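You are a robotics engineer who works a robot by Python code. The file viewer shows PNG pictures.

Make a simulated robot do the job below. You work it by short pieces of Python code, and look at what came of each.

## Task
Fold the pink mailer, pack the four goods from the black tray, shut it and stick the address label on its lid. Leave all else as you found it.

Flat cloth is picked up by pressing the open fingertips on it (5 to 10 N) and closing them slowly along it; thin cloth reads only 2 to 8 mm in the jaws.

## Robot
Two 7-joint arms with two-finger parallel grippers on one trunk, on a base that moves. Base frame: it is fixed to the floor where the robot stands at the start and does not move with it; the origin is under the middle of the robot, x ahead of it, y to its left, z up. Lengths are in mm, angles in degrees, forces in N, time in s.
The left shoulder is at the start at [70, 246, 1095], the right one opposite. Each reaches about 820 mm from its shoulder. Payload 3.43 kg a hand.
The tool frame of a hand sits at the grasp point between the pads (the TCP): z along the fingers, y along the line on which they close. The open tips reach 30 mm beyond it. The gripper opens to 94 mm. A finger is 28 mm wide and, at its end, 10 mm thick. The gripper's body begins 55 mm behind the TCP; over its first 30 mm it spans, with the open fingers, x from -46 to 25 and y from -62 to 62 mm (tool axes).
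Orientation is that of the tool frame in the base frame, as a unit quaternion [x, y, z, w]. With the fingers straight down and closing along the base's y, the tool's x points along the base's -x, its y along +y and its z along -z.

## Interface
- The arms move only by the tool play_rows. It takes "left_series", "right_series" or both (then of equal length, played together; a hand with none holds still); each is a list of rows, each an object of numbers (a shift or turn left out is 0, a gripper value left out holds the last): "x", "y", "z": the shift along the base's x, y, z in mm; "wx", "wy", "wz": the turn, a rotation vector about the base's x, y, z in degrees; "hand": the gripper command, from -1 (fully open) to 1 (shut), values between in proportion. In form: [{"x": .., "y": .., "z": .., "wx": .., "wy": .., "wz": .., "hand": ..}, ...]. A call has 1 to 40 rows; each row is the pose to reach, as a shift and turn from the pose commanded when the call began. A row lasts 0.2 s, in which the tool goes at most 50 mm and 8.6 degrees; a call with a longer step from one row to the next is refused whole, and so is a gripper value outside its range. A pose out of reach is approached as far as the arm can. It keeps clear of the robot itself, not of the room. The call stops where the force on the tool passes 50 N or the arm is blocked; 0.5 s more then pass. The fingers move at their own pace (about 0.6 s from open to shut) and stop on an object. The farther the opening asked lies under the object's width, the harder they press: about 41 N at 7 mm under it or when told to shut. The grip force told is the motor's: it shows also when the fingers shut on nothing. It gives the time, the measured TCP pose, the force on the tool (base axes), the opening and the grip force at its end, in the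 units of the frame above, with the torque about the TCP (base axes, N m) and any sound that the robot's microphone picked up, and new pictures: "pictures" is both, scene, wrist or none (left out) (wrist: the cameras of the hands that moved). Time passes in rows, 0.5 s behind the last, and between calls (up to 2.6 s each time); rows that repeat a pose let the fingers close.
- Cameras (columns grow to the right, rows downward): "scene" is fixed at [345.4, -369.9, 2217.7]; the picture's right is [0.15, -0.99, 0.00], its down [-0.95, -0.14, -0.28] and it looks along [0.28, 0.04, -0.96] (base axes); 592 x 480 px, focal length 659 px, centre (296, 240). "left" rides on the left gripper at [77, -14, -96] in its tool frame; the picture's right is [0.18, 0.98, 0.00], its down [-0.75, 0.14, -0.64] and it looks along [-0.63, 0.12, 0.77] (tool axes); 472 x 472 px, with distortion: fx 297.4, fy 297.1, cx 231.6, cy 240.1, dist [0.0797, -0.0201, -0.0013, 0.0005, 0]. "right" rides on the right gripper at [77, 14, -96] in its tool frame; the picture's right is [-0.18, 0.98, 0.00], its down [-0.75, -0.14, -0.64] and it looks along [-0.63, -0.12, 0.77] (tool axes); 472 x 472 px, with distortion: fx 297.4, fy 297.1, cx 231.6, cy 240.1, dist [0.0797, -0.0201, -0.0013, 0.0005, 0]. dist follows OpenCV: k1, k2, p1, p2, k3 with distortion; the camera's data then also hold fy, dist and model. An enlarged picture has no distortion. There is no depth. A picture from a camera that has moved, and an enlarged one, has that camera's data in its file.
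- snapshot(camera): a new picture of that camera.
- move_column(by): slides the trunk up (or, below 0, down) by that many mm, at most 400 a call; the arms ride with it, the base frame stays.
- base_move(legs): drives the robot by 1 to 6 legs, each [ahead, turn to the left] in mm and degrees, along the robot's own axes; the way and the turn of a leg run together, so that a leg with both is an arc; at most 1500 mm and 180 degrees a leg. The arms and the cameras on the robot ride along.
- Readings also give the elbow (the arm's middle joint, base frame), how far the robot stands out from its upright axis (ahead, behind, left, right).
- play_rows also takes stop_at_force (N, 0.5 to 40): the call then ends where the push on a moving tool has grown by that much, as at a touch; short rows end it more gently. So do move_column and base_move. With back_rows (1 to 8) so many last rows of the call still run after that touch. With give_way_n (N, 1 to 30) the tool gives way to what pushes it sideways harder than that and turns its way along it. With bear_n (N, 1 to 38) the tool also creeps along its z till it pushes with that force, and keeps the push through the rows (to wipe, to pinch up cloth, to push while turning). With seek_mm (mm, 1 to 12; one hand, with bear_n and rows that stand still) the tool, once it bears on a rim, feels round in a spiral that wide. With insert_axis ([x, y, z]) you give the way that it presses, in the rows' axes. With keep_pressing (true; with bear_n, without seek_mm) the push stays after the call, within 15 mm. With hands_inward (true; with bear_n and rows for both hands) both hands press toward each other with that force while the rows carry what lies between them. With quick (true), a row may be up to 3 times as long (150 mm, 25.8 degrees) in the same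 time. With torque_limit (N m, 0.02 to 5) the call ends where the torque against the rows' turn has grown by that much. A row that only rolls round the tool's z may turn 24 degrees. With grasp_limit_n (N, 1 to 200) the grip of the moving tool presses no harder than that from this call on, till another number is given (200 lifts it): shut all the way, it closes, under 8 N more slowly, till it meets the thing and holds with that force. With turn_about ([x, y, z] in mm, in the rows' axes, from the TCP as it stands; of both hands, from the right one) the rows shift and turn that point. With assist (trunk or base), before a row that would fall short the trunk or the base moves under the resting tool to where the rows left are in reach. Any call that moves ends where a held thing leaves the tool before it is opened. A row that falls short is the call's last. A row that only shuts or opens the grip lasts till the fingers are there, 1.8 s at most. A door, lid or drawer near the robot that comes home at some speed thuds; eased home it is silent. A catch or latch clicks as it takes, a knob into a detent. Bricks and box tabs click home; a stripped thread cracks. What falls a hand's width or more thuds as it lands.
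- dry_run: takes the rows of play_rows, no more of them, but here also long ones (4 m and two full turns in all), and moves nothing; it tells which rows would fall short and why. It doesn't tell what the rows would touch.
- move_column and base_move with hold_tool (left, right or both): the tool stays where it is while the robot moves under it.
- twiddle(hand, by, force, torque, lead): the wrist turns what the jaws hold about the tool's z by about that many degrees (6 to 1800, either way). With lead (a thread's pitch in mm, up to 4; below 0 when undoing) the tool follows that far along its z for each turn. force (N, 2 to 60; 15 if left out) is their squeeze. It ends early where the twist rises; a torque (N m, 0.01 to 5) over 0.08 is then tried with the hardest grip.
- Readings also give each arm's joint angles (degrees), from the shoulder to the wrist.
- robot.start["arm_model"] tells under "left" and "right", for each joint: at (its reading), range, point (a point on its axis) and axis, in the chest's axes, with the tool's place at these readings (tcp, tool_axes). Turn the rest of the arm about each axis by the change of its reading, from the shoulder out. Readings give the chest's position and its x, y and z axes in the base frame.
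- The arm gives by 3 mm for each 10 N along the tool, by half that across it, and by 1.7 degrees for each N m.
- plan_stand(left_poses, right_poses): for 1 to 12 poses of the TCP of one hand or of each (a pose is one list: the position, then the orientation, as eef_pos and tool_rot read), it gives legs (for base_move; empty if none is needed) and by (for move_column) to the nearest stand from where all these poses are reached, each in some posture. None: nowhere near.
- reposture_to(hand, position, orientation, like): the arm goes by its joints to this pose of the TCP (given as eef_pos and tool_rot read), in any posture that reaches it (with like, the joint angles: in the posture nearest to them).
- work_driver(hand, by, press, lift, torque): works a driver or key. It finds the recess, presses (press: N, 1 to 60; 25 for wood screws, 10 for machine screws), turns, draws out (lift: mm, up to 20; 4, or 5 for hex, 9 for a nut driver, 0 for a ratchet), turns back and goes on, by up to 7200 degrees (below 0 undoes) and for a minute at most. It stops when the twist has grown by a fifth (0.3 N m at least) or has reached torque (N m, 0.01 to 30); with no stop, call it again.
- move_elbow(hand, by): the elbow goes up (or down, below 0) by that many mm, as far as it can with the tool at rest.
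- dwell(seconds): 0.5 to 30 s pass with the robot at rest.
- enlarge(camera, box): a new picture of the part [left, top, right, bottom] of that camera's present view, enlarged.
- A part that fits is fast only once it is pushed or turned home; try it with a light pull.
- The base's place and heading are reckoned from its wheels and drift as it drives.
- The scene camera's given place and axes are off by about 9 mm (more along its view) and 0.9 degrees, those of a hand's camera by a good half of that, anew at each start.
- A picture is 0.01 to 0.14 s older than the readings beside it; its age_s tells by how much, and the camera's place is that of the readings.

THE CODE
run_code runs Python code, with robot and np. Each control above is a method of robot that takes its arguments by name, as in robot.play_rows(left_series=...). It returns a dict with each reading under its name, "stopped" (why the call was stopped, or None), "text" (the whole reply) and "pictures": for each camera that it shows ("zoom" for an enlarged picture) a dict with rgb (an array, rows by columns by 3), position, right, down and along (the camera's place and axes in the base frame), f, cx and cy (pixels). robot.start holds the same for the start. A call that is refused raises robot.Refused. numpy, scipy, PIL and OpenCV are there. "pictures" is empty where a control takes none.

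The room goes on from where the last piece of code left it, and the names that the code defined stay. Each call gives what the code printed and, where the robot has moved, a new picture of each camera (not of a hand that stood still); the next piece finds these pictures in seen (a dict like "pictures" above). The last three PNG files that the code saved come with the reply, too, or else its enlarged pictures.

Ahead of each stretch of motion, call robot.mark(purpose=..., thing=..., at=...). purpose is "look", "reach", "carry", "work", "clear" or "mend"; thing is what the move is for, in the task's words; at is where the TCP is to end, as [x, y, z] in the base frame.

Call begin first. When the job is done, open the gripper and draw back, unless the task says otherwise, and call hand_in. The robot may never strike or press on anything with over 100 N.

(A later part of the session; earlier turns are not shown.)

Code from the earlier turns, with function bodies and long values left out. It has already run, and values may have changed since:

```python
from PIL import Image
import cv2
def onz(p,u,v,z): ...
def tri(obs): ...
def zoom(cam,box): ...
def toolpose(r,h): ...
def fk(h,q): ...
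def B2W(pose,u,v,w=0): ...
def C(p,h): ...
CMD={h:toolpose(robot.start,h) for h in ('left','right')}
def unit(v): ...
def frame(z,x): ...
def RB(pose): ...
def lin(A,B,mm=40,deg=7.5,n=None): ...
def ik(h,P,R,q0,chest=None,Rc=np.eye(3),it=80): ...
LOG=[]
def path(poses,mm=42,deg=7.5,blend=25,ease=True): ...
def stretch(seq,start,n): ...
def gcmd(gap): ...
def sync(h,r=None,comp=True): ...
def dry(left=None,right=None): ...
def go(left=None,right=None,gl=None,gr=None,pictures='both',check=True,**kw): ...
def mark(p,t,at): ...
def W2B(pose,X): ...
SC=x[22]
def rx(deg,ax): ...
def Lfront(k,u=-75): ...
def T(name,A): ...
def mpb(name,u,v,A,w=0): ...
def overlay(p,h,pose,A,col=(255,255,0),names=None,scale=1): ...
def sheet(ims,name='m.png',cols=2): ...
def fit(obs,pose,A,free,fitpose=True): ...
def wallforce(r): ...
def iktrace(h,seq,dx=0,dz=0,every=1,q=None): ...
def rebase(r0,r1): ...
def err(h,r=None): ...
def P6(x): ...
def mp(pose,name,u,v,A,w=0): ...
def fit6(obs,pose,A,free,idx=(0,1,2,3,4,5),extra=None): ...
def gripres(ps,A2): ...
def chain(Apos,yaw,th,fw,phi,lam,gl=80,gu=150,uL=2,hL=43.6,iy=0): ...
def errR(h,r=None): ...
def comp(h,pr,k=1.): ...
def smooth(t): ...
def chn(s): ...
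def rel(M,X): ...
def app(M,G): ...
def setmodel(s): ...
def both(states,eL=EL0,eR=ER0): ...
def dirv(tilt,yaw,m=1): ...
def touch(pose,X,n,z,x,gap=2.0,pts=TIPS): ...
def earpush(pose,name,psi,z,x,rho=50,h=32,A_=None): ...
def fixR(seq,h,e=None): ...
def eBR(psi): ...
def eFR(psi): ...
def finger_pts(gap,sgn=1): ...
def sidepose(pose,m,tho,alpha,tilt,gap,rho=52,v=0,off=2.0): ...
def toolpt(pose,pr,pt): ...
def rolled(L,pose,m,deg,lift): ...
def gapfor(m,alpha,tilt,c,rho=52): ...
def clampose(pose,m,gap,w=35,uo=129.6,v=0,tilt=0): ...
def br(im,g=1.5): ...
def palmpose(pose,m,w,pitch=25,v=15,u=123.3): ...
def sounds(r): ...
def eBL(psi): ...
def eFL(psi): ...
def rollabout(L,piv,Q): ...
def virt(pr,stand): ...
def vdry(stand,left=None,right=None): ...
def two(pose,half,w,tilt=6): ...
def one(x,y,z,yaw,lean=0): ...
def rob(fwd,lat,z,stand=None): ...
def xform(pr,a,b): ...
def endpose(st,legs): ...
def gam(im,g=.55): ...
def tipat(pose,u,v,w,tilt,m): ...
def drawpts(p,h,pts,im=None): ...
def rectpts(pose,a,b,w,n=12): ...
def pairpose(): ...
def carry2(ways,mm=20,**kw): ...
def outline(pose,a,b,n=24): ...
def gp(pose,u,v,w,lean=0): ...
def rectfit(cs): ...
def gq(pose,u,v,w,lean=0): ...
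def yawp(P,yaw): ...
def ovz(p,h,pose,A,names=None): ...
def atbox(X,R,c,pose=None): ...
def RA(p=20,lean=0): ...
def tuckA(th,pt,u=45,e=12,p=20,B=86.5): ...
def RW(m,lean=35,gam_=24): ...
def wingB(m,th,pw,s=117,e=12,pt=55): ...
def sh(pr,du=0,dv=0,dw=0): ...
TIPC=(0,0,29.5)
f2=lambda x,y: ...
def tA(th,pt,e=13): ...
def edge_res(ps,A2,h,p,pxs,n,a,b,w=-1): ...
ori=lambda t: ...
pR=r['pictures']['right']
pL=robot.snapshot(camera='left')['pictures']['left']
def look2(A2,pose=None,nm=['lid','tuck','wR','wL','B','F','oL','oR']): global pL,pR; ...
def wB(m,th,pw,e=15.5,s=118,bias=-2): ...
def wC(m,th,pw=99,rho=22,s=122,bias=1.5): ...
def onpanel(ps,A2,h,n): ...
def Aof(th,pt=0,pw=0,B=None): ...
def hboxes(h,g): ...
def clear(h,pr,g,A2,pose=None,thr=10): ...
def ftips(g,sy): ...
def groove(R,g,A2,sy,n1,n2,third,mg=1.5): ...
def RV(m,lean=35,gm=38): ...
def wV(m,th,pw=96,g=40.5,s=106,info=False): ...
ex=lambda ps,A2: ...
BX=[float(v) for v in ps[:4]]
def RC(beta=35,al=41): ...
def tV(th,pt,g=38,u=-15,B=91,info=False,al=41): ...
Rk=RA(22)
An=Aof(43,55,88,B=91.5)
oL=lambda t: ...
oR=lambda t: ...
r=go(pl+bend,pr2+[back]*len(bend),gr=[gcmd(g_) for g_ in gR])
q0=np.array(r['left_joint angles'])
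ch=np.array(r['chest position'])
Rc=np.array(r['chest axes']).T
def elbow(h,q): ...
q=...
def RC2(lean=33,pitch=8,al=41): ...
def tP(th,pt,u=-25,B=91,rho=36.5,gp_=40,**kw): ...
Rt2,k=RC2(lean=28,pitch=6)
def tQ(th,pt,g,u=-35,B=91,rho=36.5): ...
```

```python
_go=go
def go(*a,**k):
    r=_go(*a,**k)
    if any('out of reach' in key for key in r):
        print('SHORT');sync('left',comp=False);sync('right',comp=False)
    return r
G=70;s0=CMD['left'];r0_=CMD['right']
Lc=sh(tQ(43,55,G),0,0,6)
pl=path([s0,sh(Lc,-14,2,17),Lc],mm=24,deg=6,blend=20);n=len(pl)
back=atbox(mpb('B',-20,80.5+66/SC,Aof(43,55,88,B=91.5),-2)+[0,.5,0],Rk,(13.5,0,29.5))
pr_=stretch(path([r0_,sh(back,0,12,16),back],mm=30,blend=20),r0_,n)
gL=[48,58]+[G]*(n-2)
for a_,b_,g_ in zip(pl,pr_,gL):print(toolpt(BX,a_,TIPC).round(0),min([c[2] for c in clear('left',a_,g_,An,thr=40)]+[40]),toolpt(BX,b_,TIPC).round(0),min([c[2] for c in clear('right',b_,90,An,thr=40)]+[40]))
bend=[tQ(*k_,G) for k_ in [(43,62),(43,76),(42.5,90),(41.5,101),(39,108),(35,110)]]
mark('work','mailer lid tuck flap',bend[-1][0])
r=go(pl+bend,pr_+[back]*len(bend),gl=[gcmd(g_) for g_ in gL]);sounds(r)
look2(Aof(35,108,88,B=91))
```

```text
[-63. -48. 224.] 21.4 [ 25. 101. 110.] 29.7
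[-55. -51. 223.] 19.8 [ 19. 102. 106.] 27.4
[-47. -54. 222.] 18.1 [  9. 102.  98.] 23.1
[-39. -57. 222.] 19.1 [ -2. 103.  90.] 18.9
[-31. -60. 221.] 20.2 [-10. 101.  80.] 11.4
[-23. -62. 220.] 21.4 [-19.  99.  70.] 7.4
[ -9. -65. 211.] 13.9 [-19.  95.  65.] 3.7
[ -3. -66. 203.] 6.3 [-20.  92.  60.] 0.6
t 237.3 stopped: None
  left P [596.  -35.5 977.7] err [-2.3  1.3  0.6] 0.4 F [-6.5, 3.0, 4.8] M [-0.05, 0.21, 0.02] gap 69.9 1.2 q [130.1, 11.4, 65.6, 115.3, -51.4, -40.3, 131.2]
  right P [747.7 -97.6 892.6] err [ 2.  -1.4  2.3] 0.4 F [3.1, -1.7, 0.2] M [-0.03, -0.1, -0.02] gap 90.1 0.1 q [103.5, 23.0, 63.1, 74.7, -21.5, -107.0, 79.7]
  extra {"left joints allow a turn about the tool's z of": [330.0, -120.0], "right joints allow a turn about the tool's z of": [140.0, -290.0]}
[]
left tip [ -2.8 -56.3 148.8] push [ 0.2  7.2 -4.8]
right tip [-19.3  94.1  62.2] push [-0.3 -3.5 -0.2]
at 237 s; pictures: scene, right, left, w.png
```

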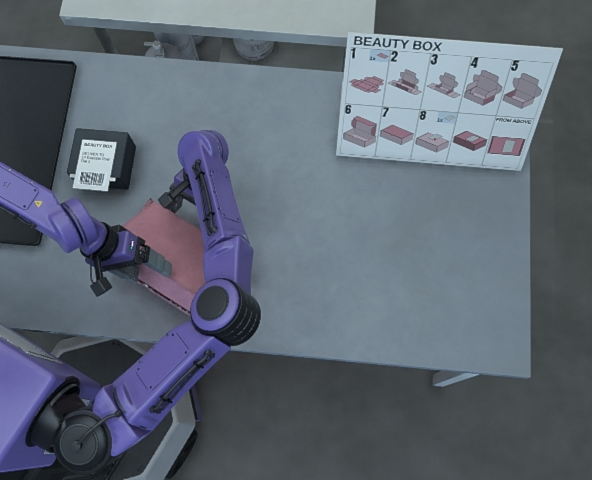

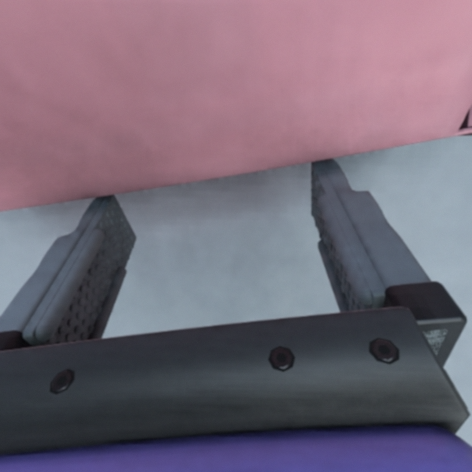

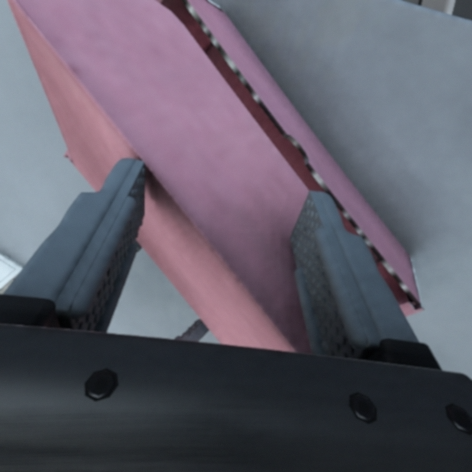

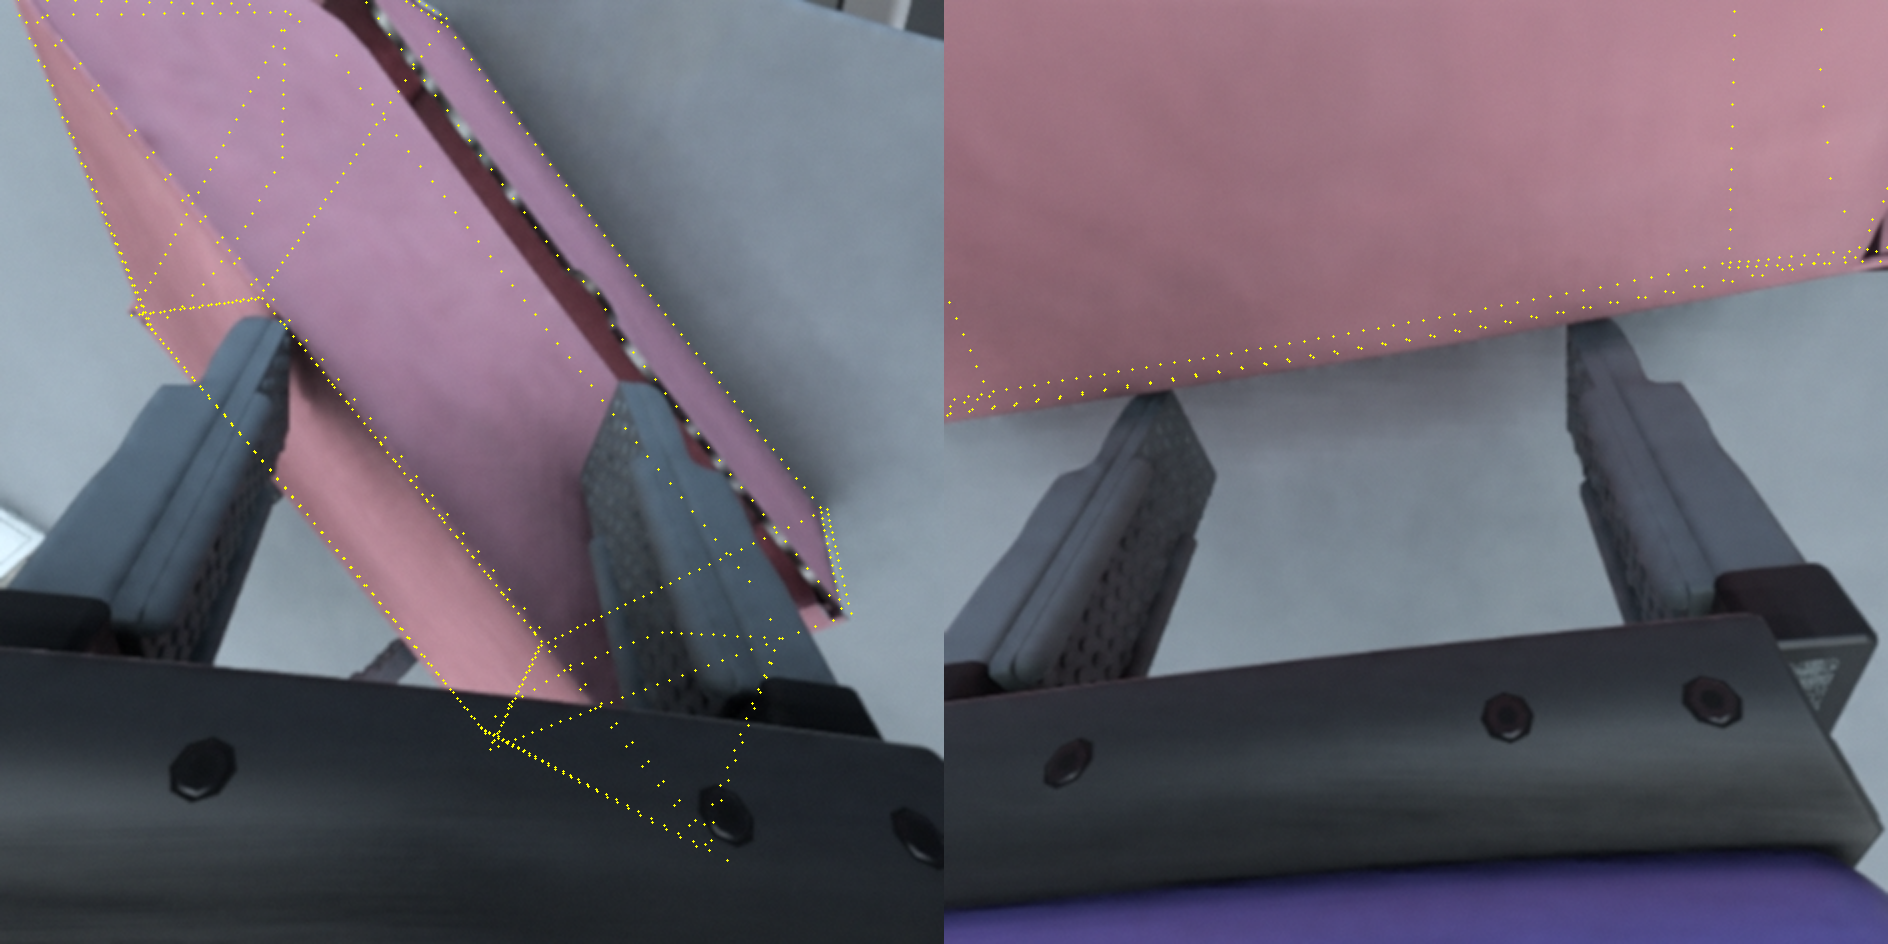

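```python
def ex(ps,A2):
    return (edge_res(ps,A2,'left',pL,[f2(400,88),f2(500,222),f2(612,374)],'tuck',(0,388),(50,388),-2)+edge_res(ps,A2,'left',pL,[f2(140,152),f2(400,468),f2(590,697)],'lid',(0,316),(50,316),-2)
     +edge_res(ps,A2,'left',pL,[f2(430,85),f2(515,200),f2(770,525)],'F',(0,-159),(50,-159))+edge_res(ps,A2,'right',pR,[f2(950-944,422),f2(1860-944,272)],'B',(0,159),(50,159),-2)
     +edge_res(ps,A2,'left',pL,[f2(500,100),f2(780,458)],'base',(0,-81),(50,-81),-2))
obs=[('left',pL,f2(130,313),'oR',(207,81,-2)),('left',pL,f2(843,620),'oL',(-207,-81,-2))]
ps,A2=fit6(obs,BX,Aof(35,102,88,B=90),['B','lid','tuck','F'],idx=(0,1,3),extra=ex);th0=180-A2['B']-A2['lid'];print('theta',th0,W2B(BX,ps[:3]))
print('tuck tip',mpb('tuck',0,388,A2,-2).round(1),'F inner',mpb('F',50,-159,A2,0).round(1))
print(clear('left',toolpose(r,'left'),70,A2,ps[:4]))
for t_ in (30,27,25):print(t_,mpb('tuck',0,388,Aof(t_,A2['tuck'],88,B=A2['B']),-2).round(1))
z=zoom('left',[140,0,440,320])
```

```text
pose [645.4 -75.3 803.  -23.3   0.    0. ] {'B': 92.2, 'lid': 53.0, 'tuck': 102.0, 'F': 89.3} 
res mm [-2.  -0.   0.9  0.3 -0.5 -0.2  1.   0.6  0.1 -0.8 -0.2  0.1  0.2 -0.3
  0.3  0.3 -0.8]
theta 34.72622232128557 [0.42728346 2.15496006 0.        ]
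tuck tip [  0.  -79.1  99.4] F inner [ 49.3 -79.3  76.4]
[('f-', 'lid', 1.2), ('f+', 'tuck', -0.9), ('f-', 'tuck', 1.2)]
30 [  0.  -80.5  86.5]
27 [  0.  -80.8  78.2]
25 [  0.  -80.8  72.8]
at 237 s; pictures: 543_zoom.png
```

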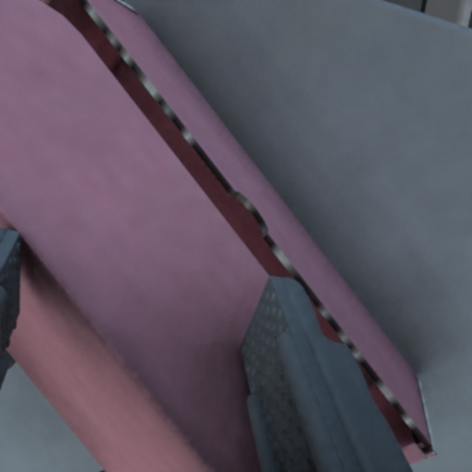

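```python
seq=[sh(tQ(t_,110,G),0,dv,0) for t_,dv in [(34.5,4.8),(31,4.8),(27,4.8),(23,4.5),(20,4),(17.5,3.5)]]
mark('work','mailer lid',seq[-1][0])
r=go(seq,None,stop_at_force=7);sounds(r)
BX=[float(v) for v in ps[:4]]
look2(Aof(17.5,105,88,B=91))
```

```text
t 239.7 stopped: None
  left P [591.3 -32.6 933. ] err [-1.2  1.7 -0.1] 0.2 F [-3.7, 1.4, 2.7] M [0.07, 0.15, 0.1] gap 70.0 0.8 q [128.9, 7.3, 60.5, 116.7, -60.2, -32.4, 135.0]
  right P [748.  -98.  892.2] err [ 2.3 -1.8  1.9] 0.4 F [3.5, -1.6, -0.7] M [-0.02, -0.12, 0.01] gap 90.1 0.1 q [103.5, 23.0, 63.1, 74.7, -21.6, -107.0, 79.6]
  extra {"left joints allow a turn about the tool's z of": [320.0, -130.0]}
[]
left tip [ -4.  -63.8 104.1] push [-0.2  4.  -2.7]
right tip [-19.7  92.3  61.8] push [-0.1 -3.8  0.7]
at 240 s; pictures: scene, left, w.png
```

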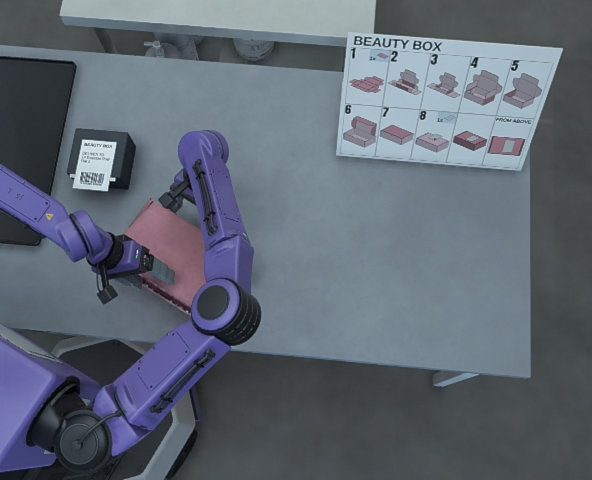

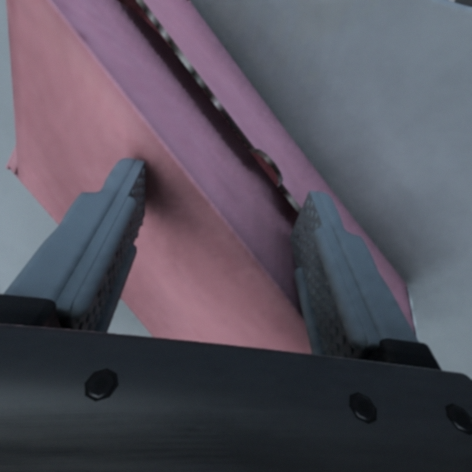

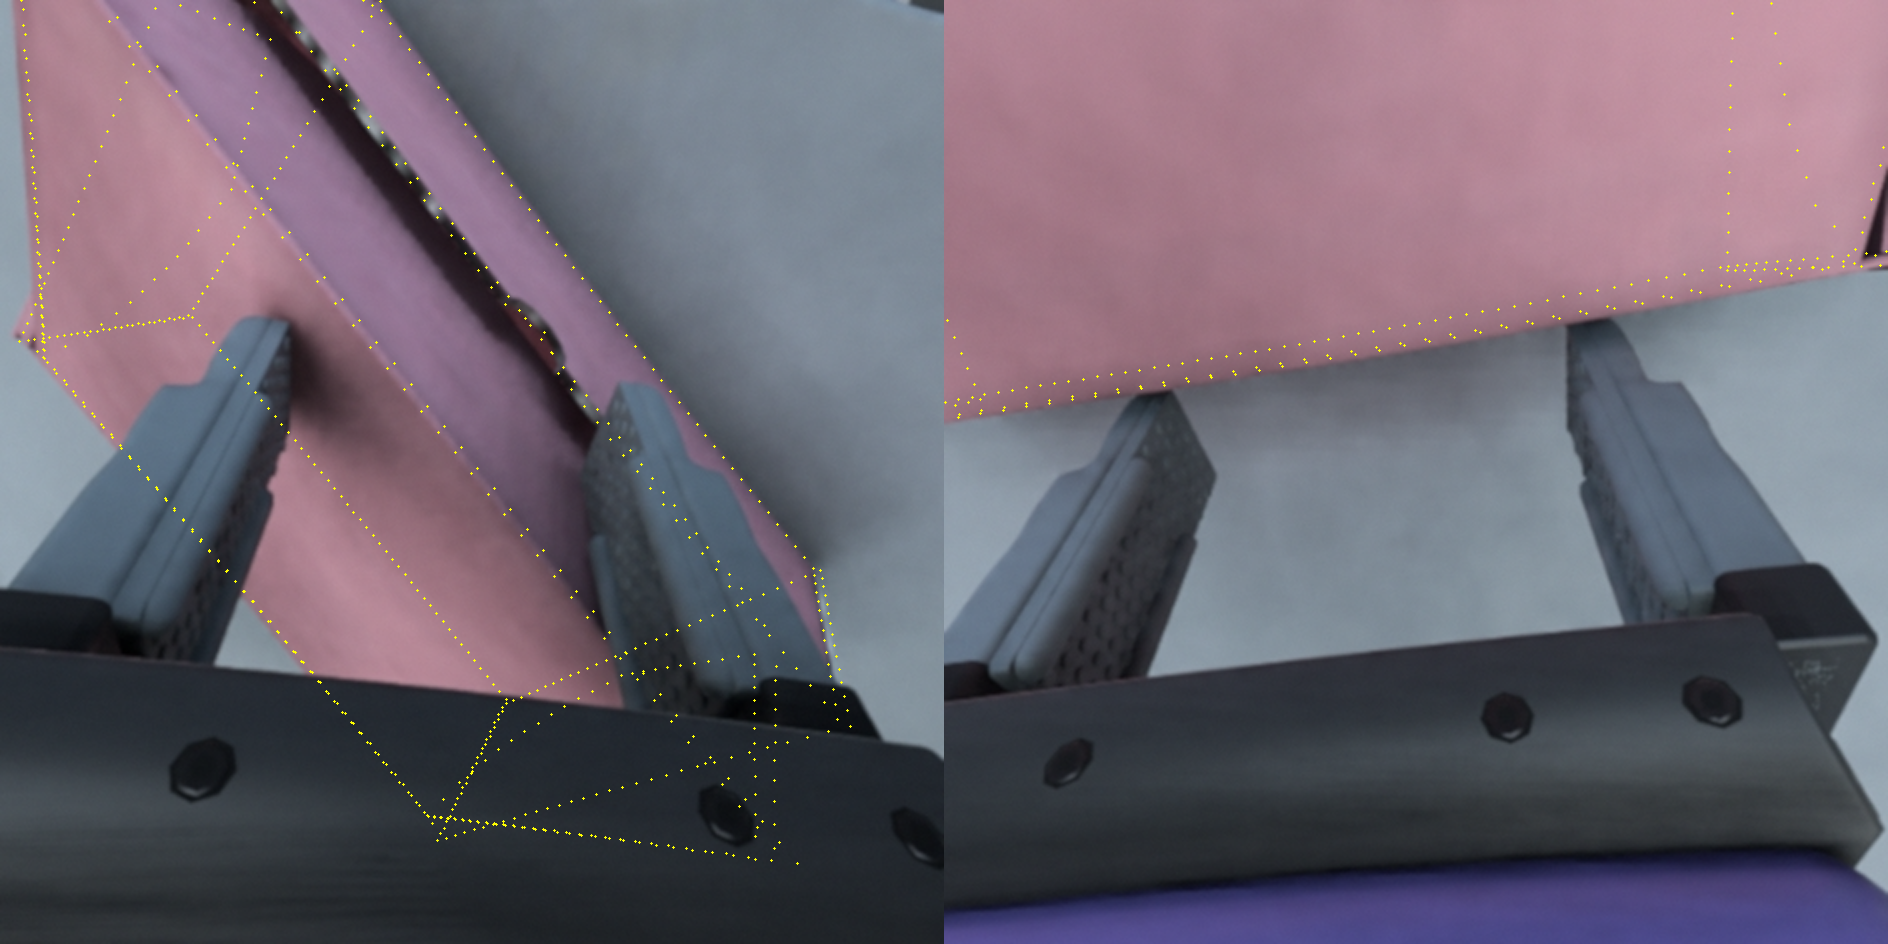

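```python
s0=CMD['left'];sy=1 if Rt2[1,1]>0 else -1
upc=(-13.5,sy*35,29.5);loc=(-13.5,-sy*35,29.5)
cur=toolpose(r,'left');print(toolpt(BX,cur,upc).round(1),toolpt(BX,cur,loc).round(1))
dw=76.5-toolpt(BX,cur,upc)[2];dv=-86-toolpt(BX,cur,loc)[1]
seq=[sh(s0,0,dv*.55,2),sh(s0,0,dv,0),sh(s0,0,dv,dw*.3),sh(s0,0,dv,dw*.6),sh(s0,0,dv,dw*.85),sh(s0,0,dv,dw)]
print([clear('left',p_,70,Aof(t_,95,88,B=91),thr=6) for p_,t_ in zip(seq,(17,16,11,6,2,0))])
mark('work','mailer lid',seq[-1][0])
r=go(seq,None,stop_at_force=12);sounds(r)
look2(Aof(0,88,88,B=90.5));print(toolpt(BX,toolpose(r,'left'),upc).round(1))
```

```text
[ 15.  -34.3 117.2] [-36.3 -70.4  86.2]
[[('f-', 'lid', 3.1), ('f+', 'tuck', -0.8), ('f-', 'tuck', 5.1)], [('f-', 'lid', 2.0), ('f+', 'tuck', 5.5), ('f-', 'tuck', 2.0)], [('f+', 'F', 3.7), ('f-', 'lid', 3.3), ('f+', 'tuck', 5.4), ('f-', 'tuck', 3.8)], [('f+', 'F', 3.6), ('f-', 'lid', 2.5), ('f-', 'tuck', 5.8)], [('f+', 'F', 3.6), ('f-', 'lid', 1.5)], [('f+', 'F', 3.6), ('f-', 'lid', 0.2)]]
t 241.7 stopped: stopped in row 4 (left hand): the force on the tool changed by as much as was asked; the commanded pose now lies on the row's line, as far along as the tool got
  left P [577.5 -27.1 925.6] err [0.  0.4 0.6] 0.0 F [-0.1, 1.5, 2.0] M [0.08, -0.02, 0.06] gap 69.9 0.6 q [131.2, 5.2, 59.3, 119.2, -64.3, -28.6, 139.3]
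  right P [746.5 -96.7 891.1] err [ 0.8 -0.5  0.8] 0.3 F [0.3, -1.3, -0.2] M [-0.03, 0.0, -0.01] gap 90.1 0.1 q [103.5, 23.0, 63.0, 74.8, -21.4, -107.1, 79.7]
  extra {"left joints allow a turn about the tool's z of": [320.0, -130.0], 'stopped in row 4 (left hand)': "the force on the tool changed by as much as was asked; the commanded pose now lies on the row's line, as far along as the tool got"}
["stopped in row 4 (left hand): the force on the tool changed by as much as was asked; the commanded pose now lies on the row's line, as far along as the tool got"]
left tip [ -3.5 -78.5  96.7] push [ 1.3  0.7 -2. ]
right tip [-20.3  90.3  60.7] push [-1.1 -0.8  0.2]
[ 15.5 -49.1 110.2]
at 242 s; pictures: scene, left, w.png
```

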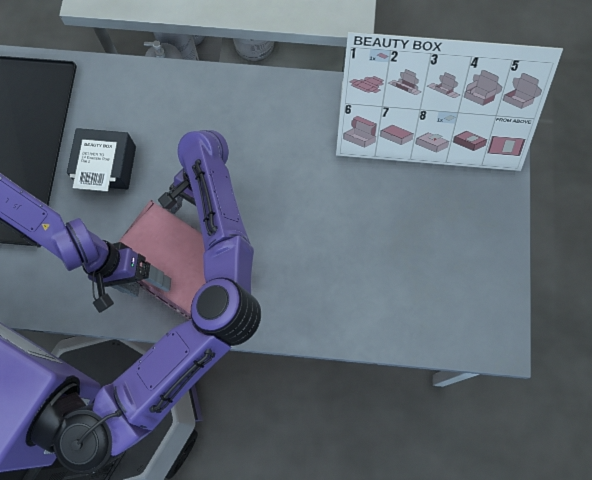

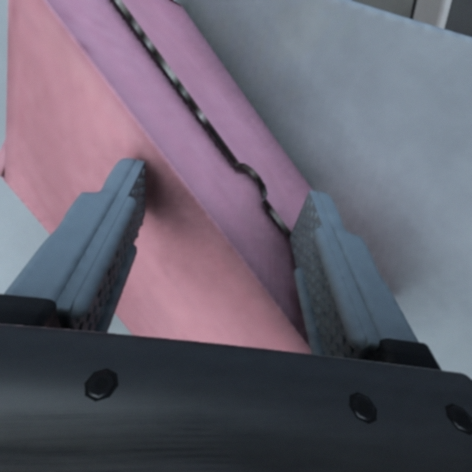

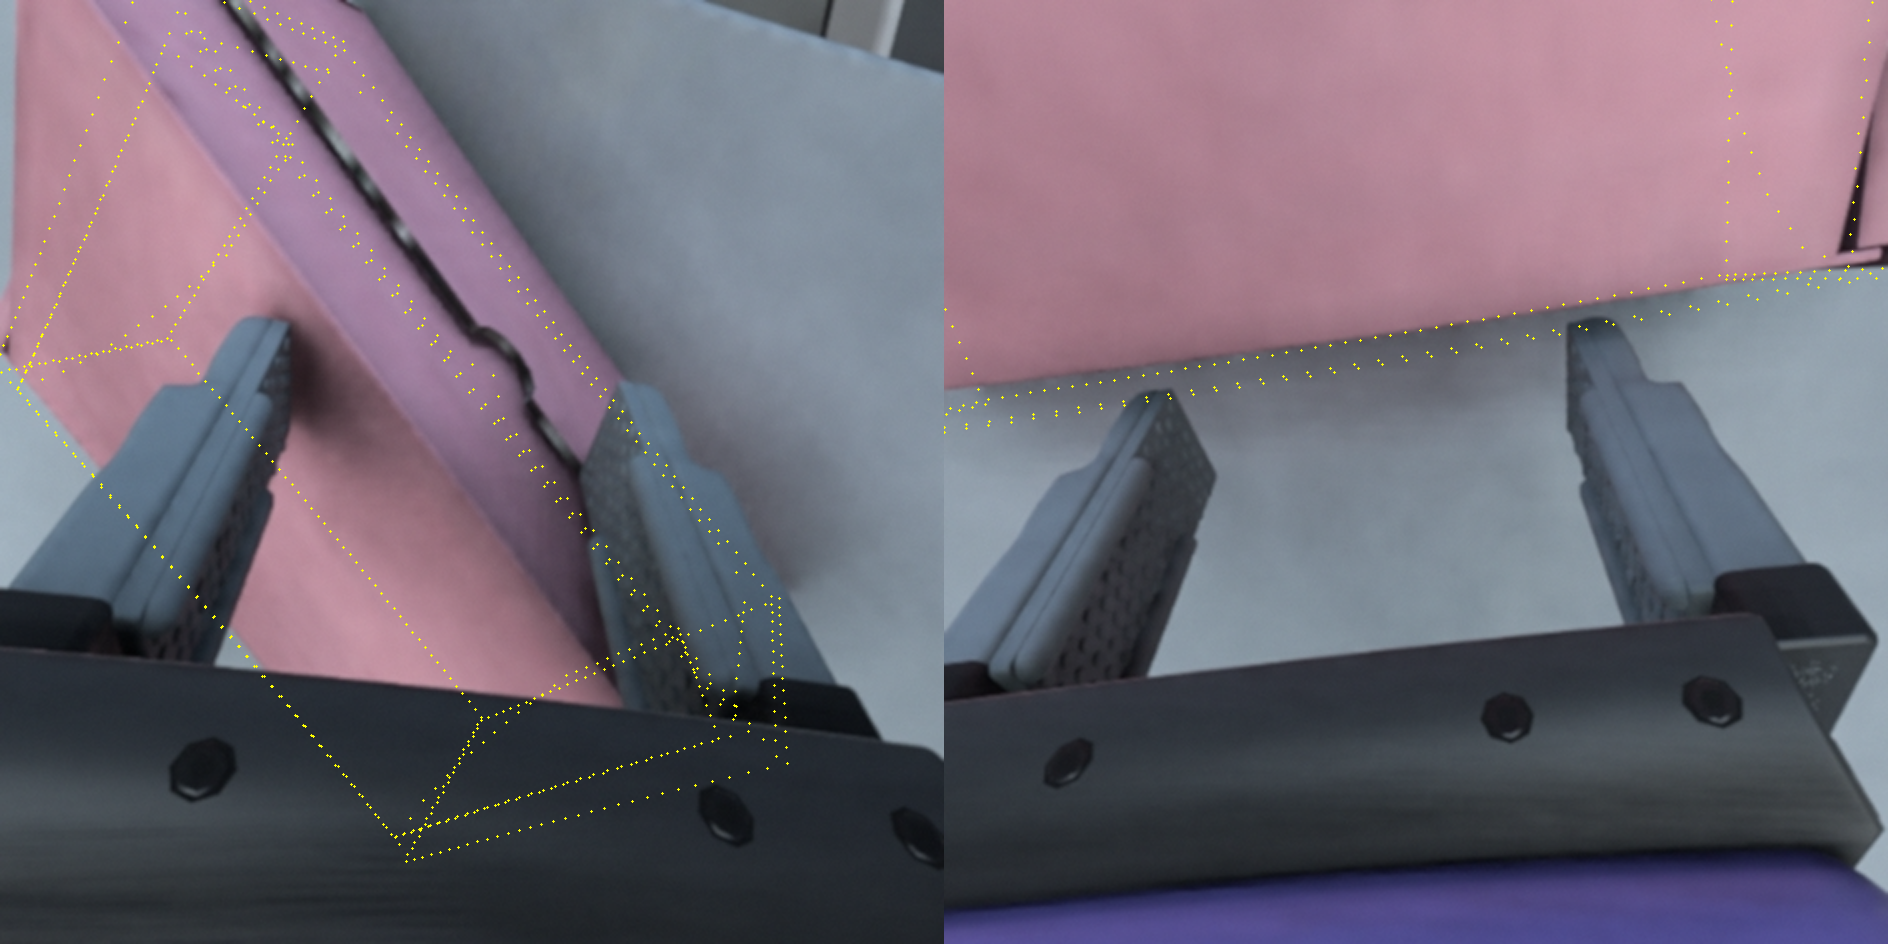

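```python
def ex(ps,A2):
    return (edge_res(ps,A2,'left',pL,[f2(95,5),f2(400,405),f2(598,672)],'lid',(0,316),(50,316),-2)
     +edge_res(ps,A2,'left',pL,[f2(232,5),f2(400,235),f2(575,463)],'F',(0,-159),(50,-159))+edge_res(ps,A2,'right',pR,[f2(950-944,388),f2(1860-944,266)],'B',(0,159),(50,159),-2)
     +edge_res(ps,A2,'left',pL,[f2(372,17),f2(615,378)],'base',(0,-81),(50,-81),-2)+edge_res(ps,A2,'right',pR,[f2(1840-944,250),f2(1865-944,120)],'lid',(-116.5,200),(-116.5,300),-2))
ps,A2=fit6([],BX,Aof(14,100,88,B=90.5),['B','lid','F'],idx=(0,1,3),extra=ex);th0=180-A2['B']-A2['lid'];print('theta',th0,W2B(BX,ps[:3]))
cur=toolpose(r,'left');print(toolpt(ps[:4],cur,upc).round(1),toolpt(ps[:4],cur,loc).round(1),mpb('F',50,-159,A2,-2).round(1))
print(clear('left',cur,70,A2,ps[:4]))
```

```text
pose [639.4 -73.8 803.  -25.5   0.    0. ] {'B': 91.8, 'lid': 75.0, 'F': 89.7} 
res mm [ 0.1 -0.4  0.3  0.6  0.3 -1.2  0.2 -0.2 -1.5  1.5 -0.5  0.5]
theta 13.217559849272007 [ 1.0258156  -6.01544624  0.        ]
[ 16.1 -42.5 110.2] [-33.9 -80.2  78.7] [ 49.3 -80.8  76.3]
[('f+', 'F', 0.7), ('f-', 'lid', 4.0), ('s+', 'lid', 9.3), ('f+', 'tuck', 3.4), ('f-', 'tuck', 7.8), ('s+', 'tuck', 7.8)]
at 242 s; pictures: none, as the robot has not moved
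```

```python
BX=[float(v) for v in ps[:4]];s0=CMD['left']
dw=76.5-toolpt(BX,cur,upc)[2]-1
seq=[sh(s0,0,-5,2),sh(s0,0,-10.5,0),sh(s0,0,-11.5,dw*.3),sh(s0,0,-12.5,dw*.6),sh(s0,0,-13,dw*.85),sh(s0,0,-13,dw)]
mark('work','mailer lid',seq[-1][0])
r=go(seq,None,stop_at_force=14);sounds(r)
look2(Aof(0,88,88,B=90.5));print(toolpt(BX,toolpose(r,'left'),upc).round(1))
```

```text
t 243.9 stopped: None
  left P [564.8 -22.  890.7] err [-0.9 -0.1  0.4] 0.1 F [-1.0, -0.7, 1.3] M [-0.02, 0.02, 0.0] gap 69.9 0.5 q [133.1, -0.9, 54.4, 120.8, -74.9, -19.4, 147.8]
  right P [746.6 -97.2 890.9] err [ 0.9 -1.   0.6] 0.3 F [0.7, 0.6, 0.4] M [0.0, -0.01, -0.04] gap 90.1 0.1 q [103.5, 23.0, 63.0, 74.8, -21.4, -107.1, 79.7]
  extra {"left joints allow a turn about the tool's z of": [320.0, -130.0]}
[]
left tip [ -0.9 -86.3  61.8] push [-1.1  0.6 -1.3]
right tip [-24.5  95.7  60.5] push [ 0.8 -0.4 -0.4]
[ 16.9 -56.2  75.3]
at 244 s; pictures: scene, left, w.png
```

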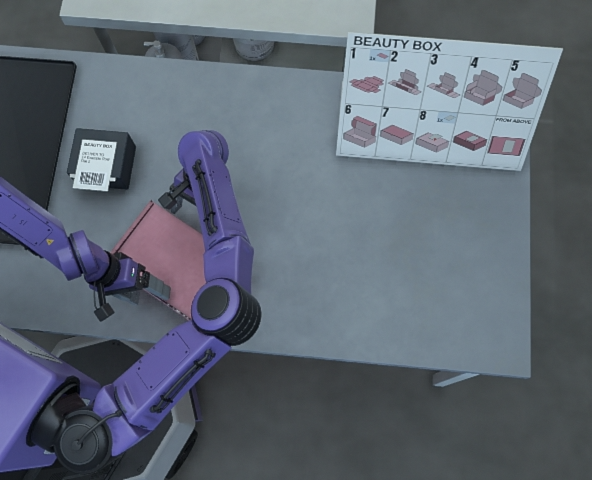

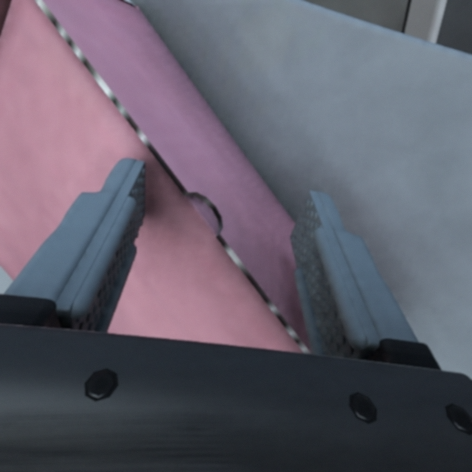

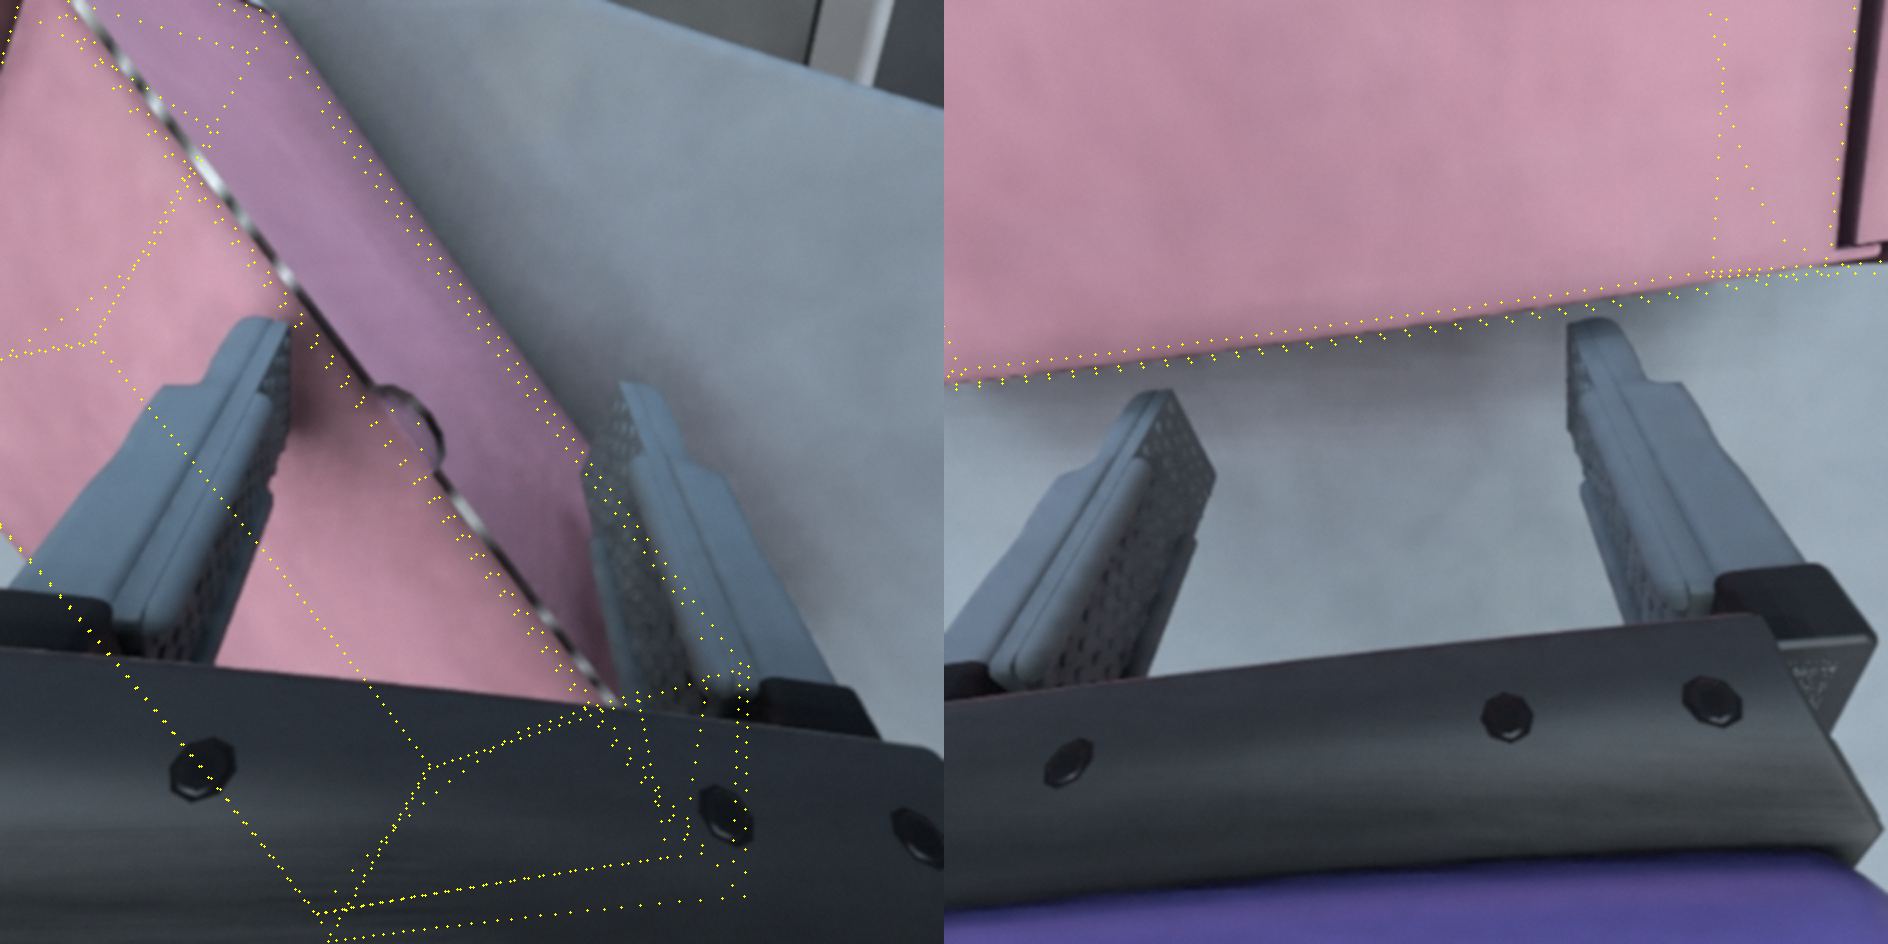

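```python
def pic(t,h):
    for x in LOG:
        if abs(x['clock']-t)<.06 and h in x.get('pictures',{}):return C(x['pictures'][h],h)
ob=[(pic(215.1,'left'),377,80),(pic(227.8,'left'),360.5,310.5),(pic(224.2,'left'),444.5,316),(pic(218.8,'left'),442,346)]
print('near right corner',tri(ob))
print([x['robot x, y, heading'] for i,x in enumerate(LOG) if i==0 or abs(np.array(x['robot x, y, heading'])-LOG[i-1]['robot x, y, heading']).max()>5])
zc=zoom('scene',[480,125,535,170]);zl=zoom('scene',[60,120,145,200])
Image.fromarray(cv2.resize(zc['rgb'],None,fx=2,fy=2,interpolation=cv2.INTER_CUBIC)).save('c.png');Image.fromarray(cv2.resize(zl['rgb'],None,fx=2,fy=2,interpolation=cv2.INTER_CUBIC)).save('l.png')
```

```text
near right corner (array([772.54347547, 103.5625495 , 874.85278994]), [0.3, 0.5, 0.7, 0.4])
[[-0.1, -0.6, -0.0], [157.7, -2.5, 0.0], [311.0, 200.5, 12.7], [309.8, 199.5, -21.4]]
at 244 s; pictures: c.png, l.png
```

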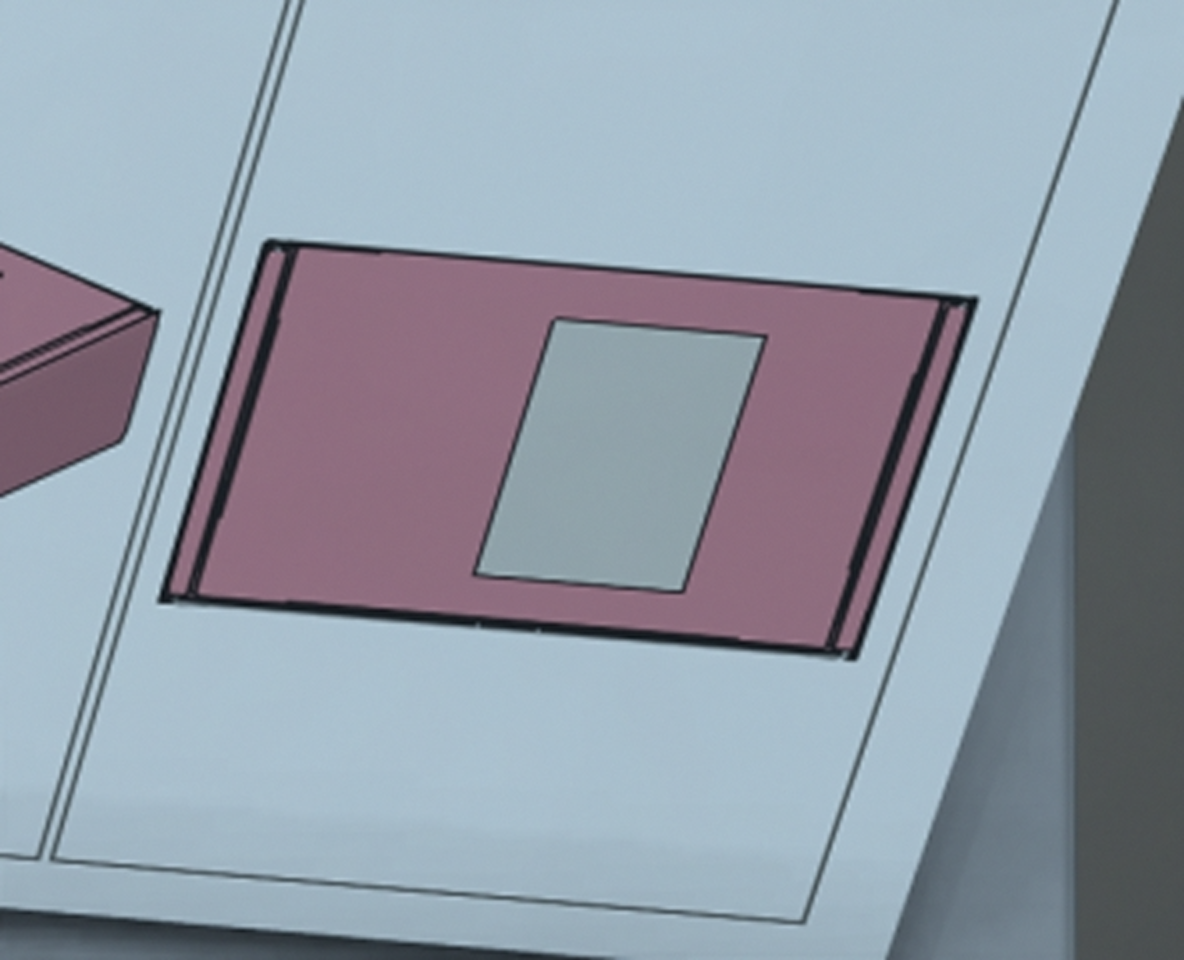

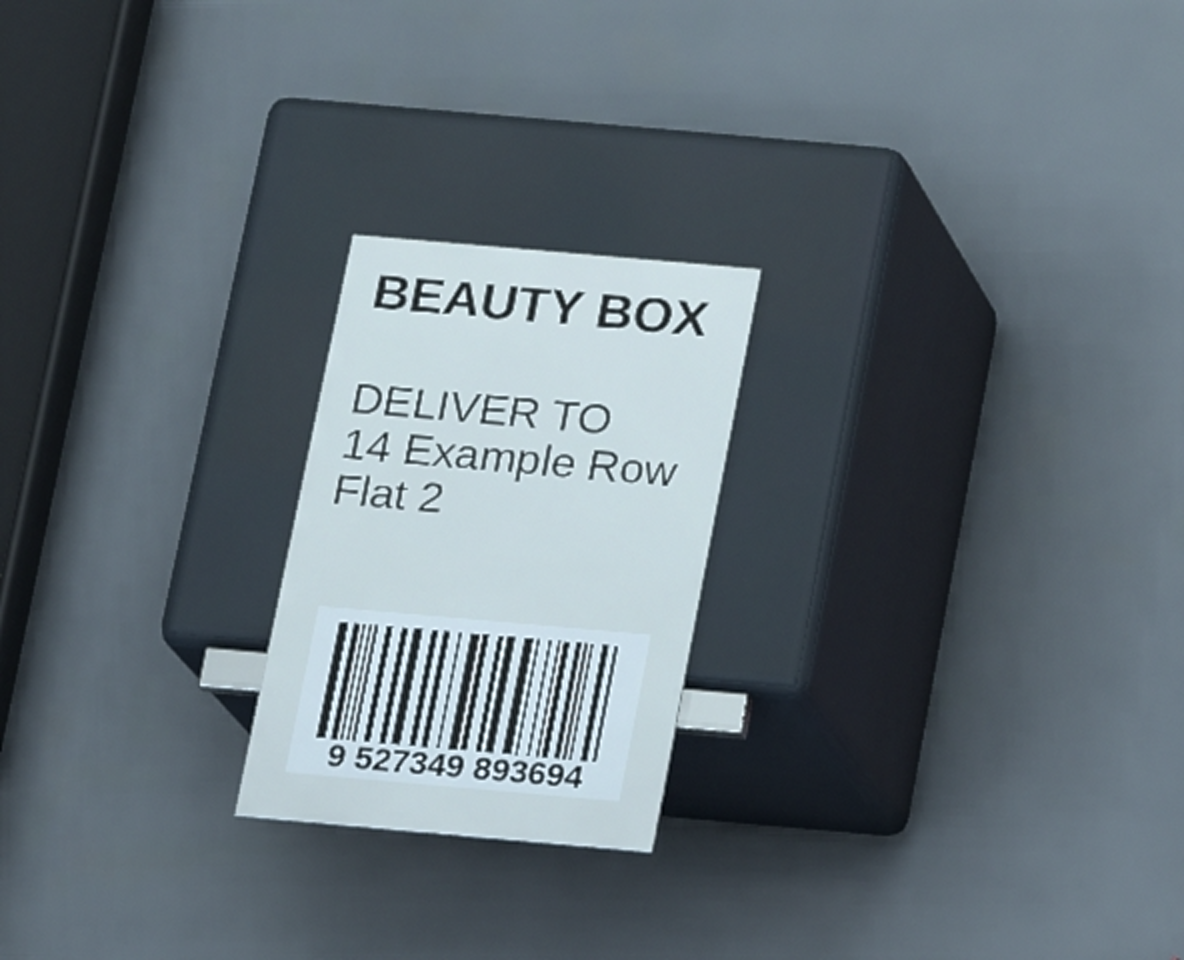

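```python
Hm=cv2.getPerspectiveTransform(np.float32([(266,242),(977,299),(855,659),(161,601)]),np.float32([(-126.6,80.3),(126.6,80.3),(126.6,-80.3),(-126.6,-80.3)]))
lc=cv2.perspectiveTransform(np.float32([[(555,318),(766,336),(684,592),(475,575)]]),Hm)[0];print(lc.round(1),lc.mean(0))
qz=C(zl,'scene');cs=[onz(qz,*f2(*p_),874.8) for p_ in [(235,815),(353,234),(762,268),(653,853)]];print(np.round(cs,1));LB0=rectfit(cs)
bar=[onz(qz,*f2(*p_),873) for p_ in [(199,686),(745,733)]];print('bar',[W2B(LB0,b_).round(1) for b_ in bar])
off=np.array([772.5,103.6,874.8])-cs[3];LB=[LB0[0]+off[0],LB0[1]+off[1],874.8,LB0[3]];print(off,LB)
def lgrip(pose,pitch=0,yaw=-15,depth=18,L=115):
    "pinch on the near end of a label at pose; camera to the left"
    R=rx(yaw,(0,0,1))@frame((0,1,0),(-1,0,0));P=np.array([0,-L/2+depth,0])-R@TIPC
    Q=rx(-pitch,(1,0,0));piv=np.array([0,L/2,0]);return B2W(pose,*(piv+Q@(P-piv))),RB(pose)@Q@R
LT=list(B2W(BX,22,-3,77.6))+[BX[3]]
x0,y0,h0=r['robot x, y, heading']
for bk in (0,100,150):
  for yw in (-15,-28):
    stn=(x0-bk*np.cos(np.radians(h0)),y0-bk*np.sin(np.radians(h0)),h0)
    for nm,p_ in (('pick',lgrip(LB,0,yw)),('put',lgrip(LT,10,yw))):
        P,R=virt(p_,stn);sol=[]
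        for q0 in ([60,30,40,100,0,40,0],[60,30,40,100,0,-40,0],[60,30,40,100,90,40,-90],[60,30,40,100,-90,-40,90],[90,20,60,110,-60,40,100],[90,20,60,110,-120,-40,150]):
            q,e=ik('left',P,R,q0,ch,Rc,it=200)
            if e<1:sol.append((q.round(0).astype(int).tolist(),int(elbow('left',q)[2])))
        print(bk,yw,nm,sol[:6])
```

```text
[[-17.5  57.7]
 [ 57.9  57.3]
 [ 58.4 -56.9]
 [-17.4 -57.1]] [20.332342    0.24942017]
[[768.1 179.2 874.8]
 [881.9 184.3 874.8]
 [885.5 108.4 874.8]
 [771.4 103.3 874.8]]
size u 76.00533982432188 v 114.06748958513788 yaws 2.5822013191504225 2.600873357360635
bar [array([-50. , -32.5,  -1.8]), array([ 49.9, -32.3,  -1.8])]
[1.14513278 0.34860327 0.        ] [np.float64(827.8521514671496), np.float64(144.16256869794947), 874.8, np.float64(2.5896677972040676)]
0 -15 pick [([117, -21, 25, 127, -12, 136, -144], 1199), ([117, -21, 25, 127, -89, -136, 138], 1199), ([117, -21, 25, 127, -12, 136, -144], 1199), ([117, -21, 25, 127, -89, -136, 138], 1199), ([42, 41, 86, 127, -91, 122, 143], 926), ([117, -21, 25, 127, -89, -136, 138], 1199)]
0 -15 put [([0, 0, 105, 116, 138, -76, -11], 813), ([102, -21, 58, 116, -114, -132, 94], 1140), ([36, 4, 85, 116, -78, 110, 131], 867), ([102, -21, 58, 116, -114, -132, 94], 1140)]
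0 -28 pick [([118, -21, 17, 132, -28, 136, -140], 1202), ([31, 52, 96, 132, 152, -91, 33], 933), ([118, -21, 17, 132, -28, 136, -140], 1202), ([117, -20, 17, 132, -106, -137, 142], 1202), ([50, 52, 78, 132, -81, 103, 161], 969), ([118, -21, 17, 132, -106, -136, 142], 1202)]
0 -28 put [([-46, -19, 128, 123, -32, 21, 71], 904), ([12, 11, 103, 123, 152, -70, -11], 821), ([-39, -14, 127, 123, 149, -25, -81], 879), ([114, -21, 52, 123, -130, -114, 95], 1192), ([43, 13, 84, 123, -64, 93, 144], 889), ([114, -21, 52, 123, -130, -114, 95], 1192)]
100 -15 pick [([118, -21, 17, 113, -1, 110, -132], 1205), ([118, -21, 17, 113, 0, 110, -132], 1205), ([118, -21, 17, 113, -1, 110, -132], 1205), ([115, -12, 21, 113, -113, -116, 115], 1198), ([51, 38, 90, 113, -72, 106, 156], 947), ([118, -21, 17, 113, -110, -110, 119], 1205)]
100 -15 put [([114, -21, 50, 108, -9, 102, -157], 1193), ([16, 0, 112, 108, 153, -74, -9], 828), ([-18, -21, 130, 108, 129, -39, -47], 847), ([114, -21, 50, 108, -126, -103, 86], 1190), ([46, 6, 92, 108, -60, 95, 142], 899), ([114, -21, 50, 108, -125, -102, 86], 1193)]
100 -28 pick [([119, -21, 10, 117, -16, 109, -124], 1209), ([42, 47, 99, 117, 158, -80, 32], 943), ([119, -21, 10, 117, -16, 109, -124], 1209), ([117, -10, 15, 117, -132, -113, 119], 1205), ([55, 47, 86, 117, -66, 86, 170], 974), ([119, -18, 11, 117, -128, -110, 124], 1209)]
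100 -28 put [([-20, -21, 138, 113, -28, 32, 76], 848), ([21, 10, 113, 113, 162, -60, -16], 836), ([-8, -9, 132, 113, 160, -40, -60], 821), ([119, -18, 44, 113, -144, -91, 91], 1214), ([52, 16, 89, 113, -48, 77, 154], 925), ([122, -21, 42, 113, -142, -90, 94], 1223)]
150 -15 pick [([117, -21, 13, 104, 3, 99, -129], 1197), ([117, -21, 13, 104, 3, 99, -129], 1197), ([117, -21, 13, 104, 3, 99, -129], 1197), ([113, -9, 20, 104, -122, -106, 106], 1188), ([54, 35, 91, 104, -65, 97, 161], 953), ([116, -20, 14, 104, -116, -100, 112], 1197)]
150 -15 put [([116, -21, 45, 102, -5, 91, -151], 1198), ([25, 0, 114, 102, 158, -71, -8], 845), ([-6, -21, 135, 102, 137, -42, -46], 839), ([114, -19, 46, 102, -132, -92, 82], 1192), ([49, 7, 94, 102, -53, 87, 147], 915), ([116, -21, 45, 102, -131, -91, 83], 1198)]
150 -28 pick [([118, -21, 6, 108, -12, 98, -118], 1201), ([47, 43, 99, 108, 159, -73, 31], 948), ([118, -21, 6, 108, -12, 98, -118], 1201), ([115, -7, 14, 108, -141, -102, 111], 1197), ([45, 43, 101, 108, -62, 72, 170], 944), ([117, -14, 10, 108, -136, -100, 116], 1202)]
150 -28 put [([-9, -21, 142, 106, -24, 34, 79], 838), ([118, -16, 40, 106, -151, -81, 88], 1209), ([56, 15, 91, 106, -42, 68, 159], 942), ([122, -21, 38, 106, -149, -80, 93], 1222)]
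at 244 s; pictures: none, as the robot has not moved
```

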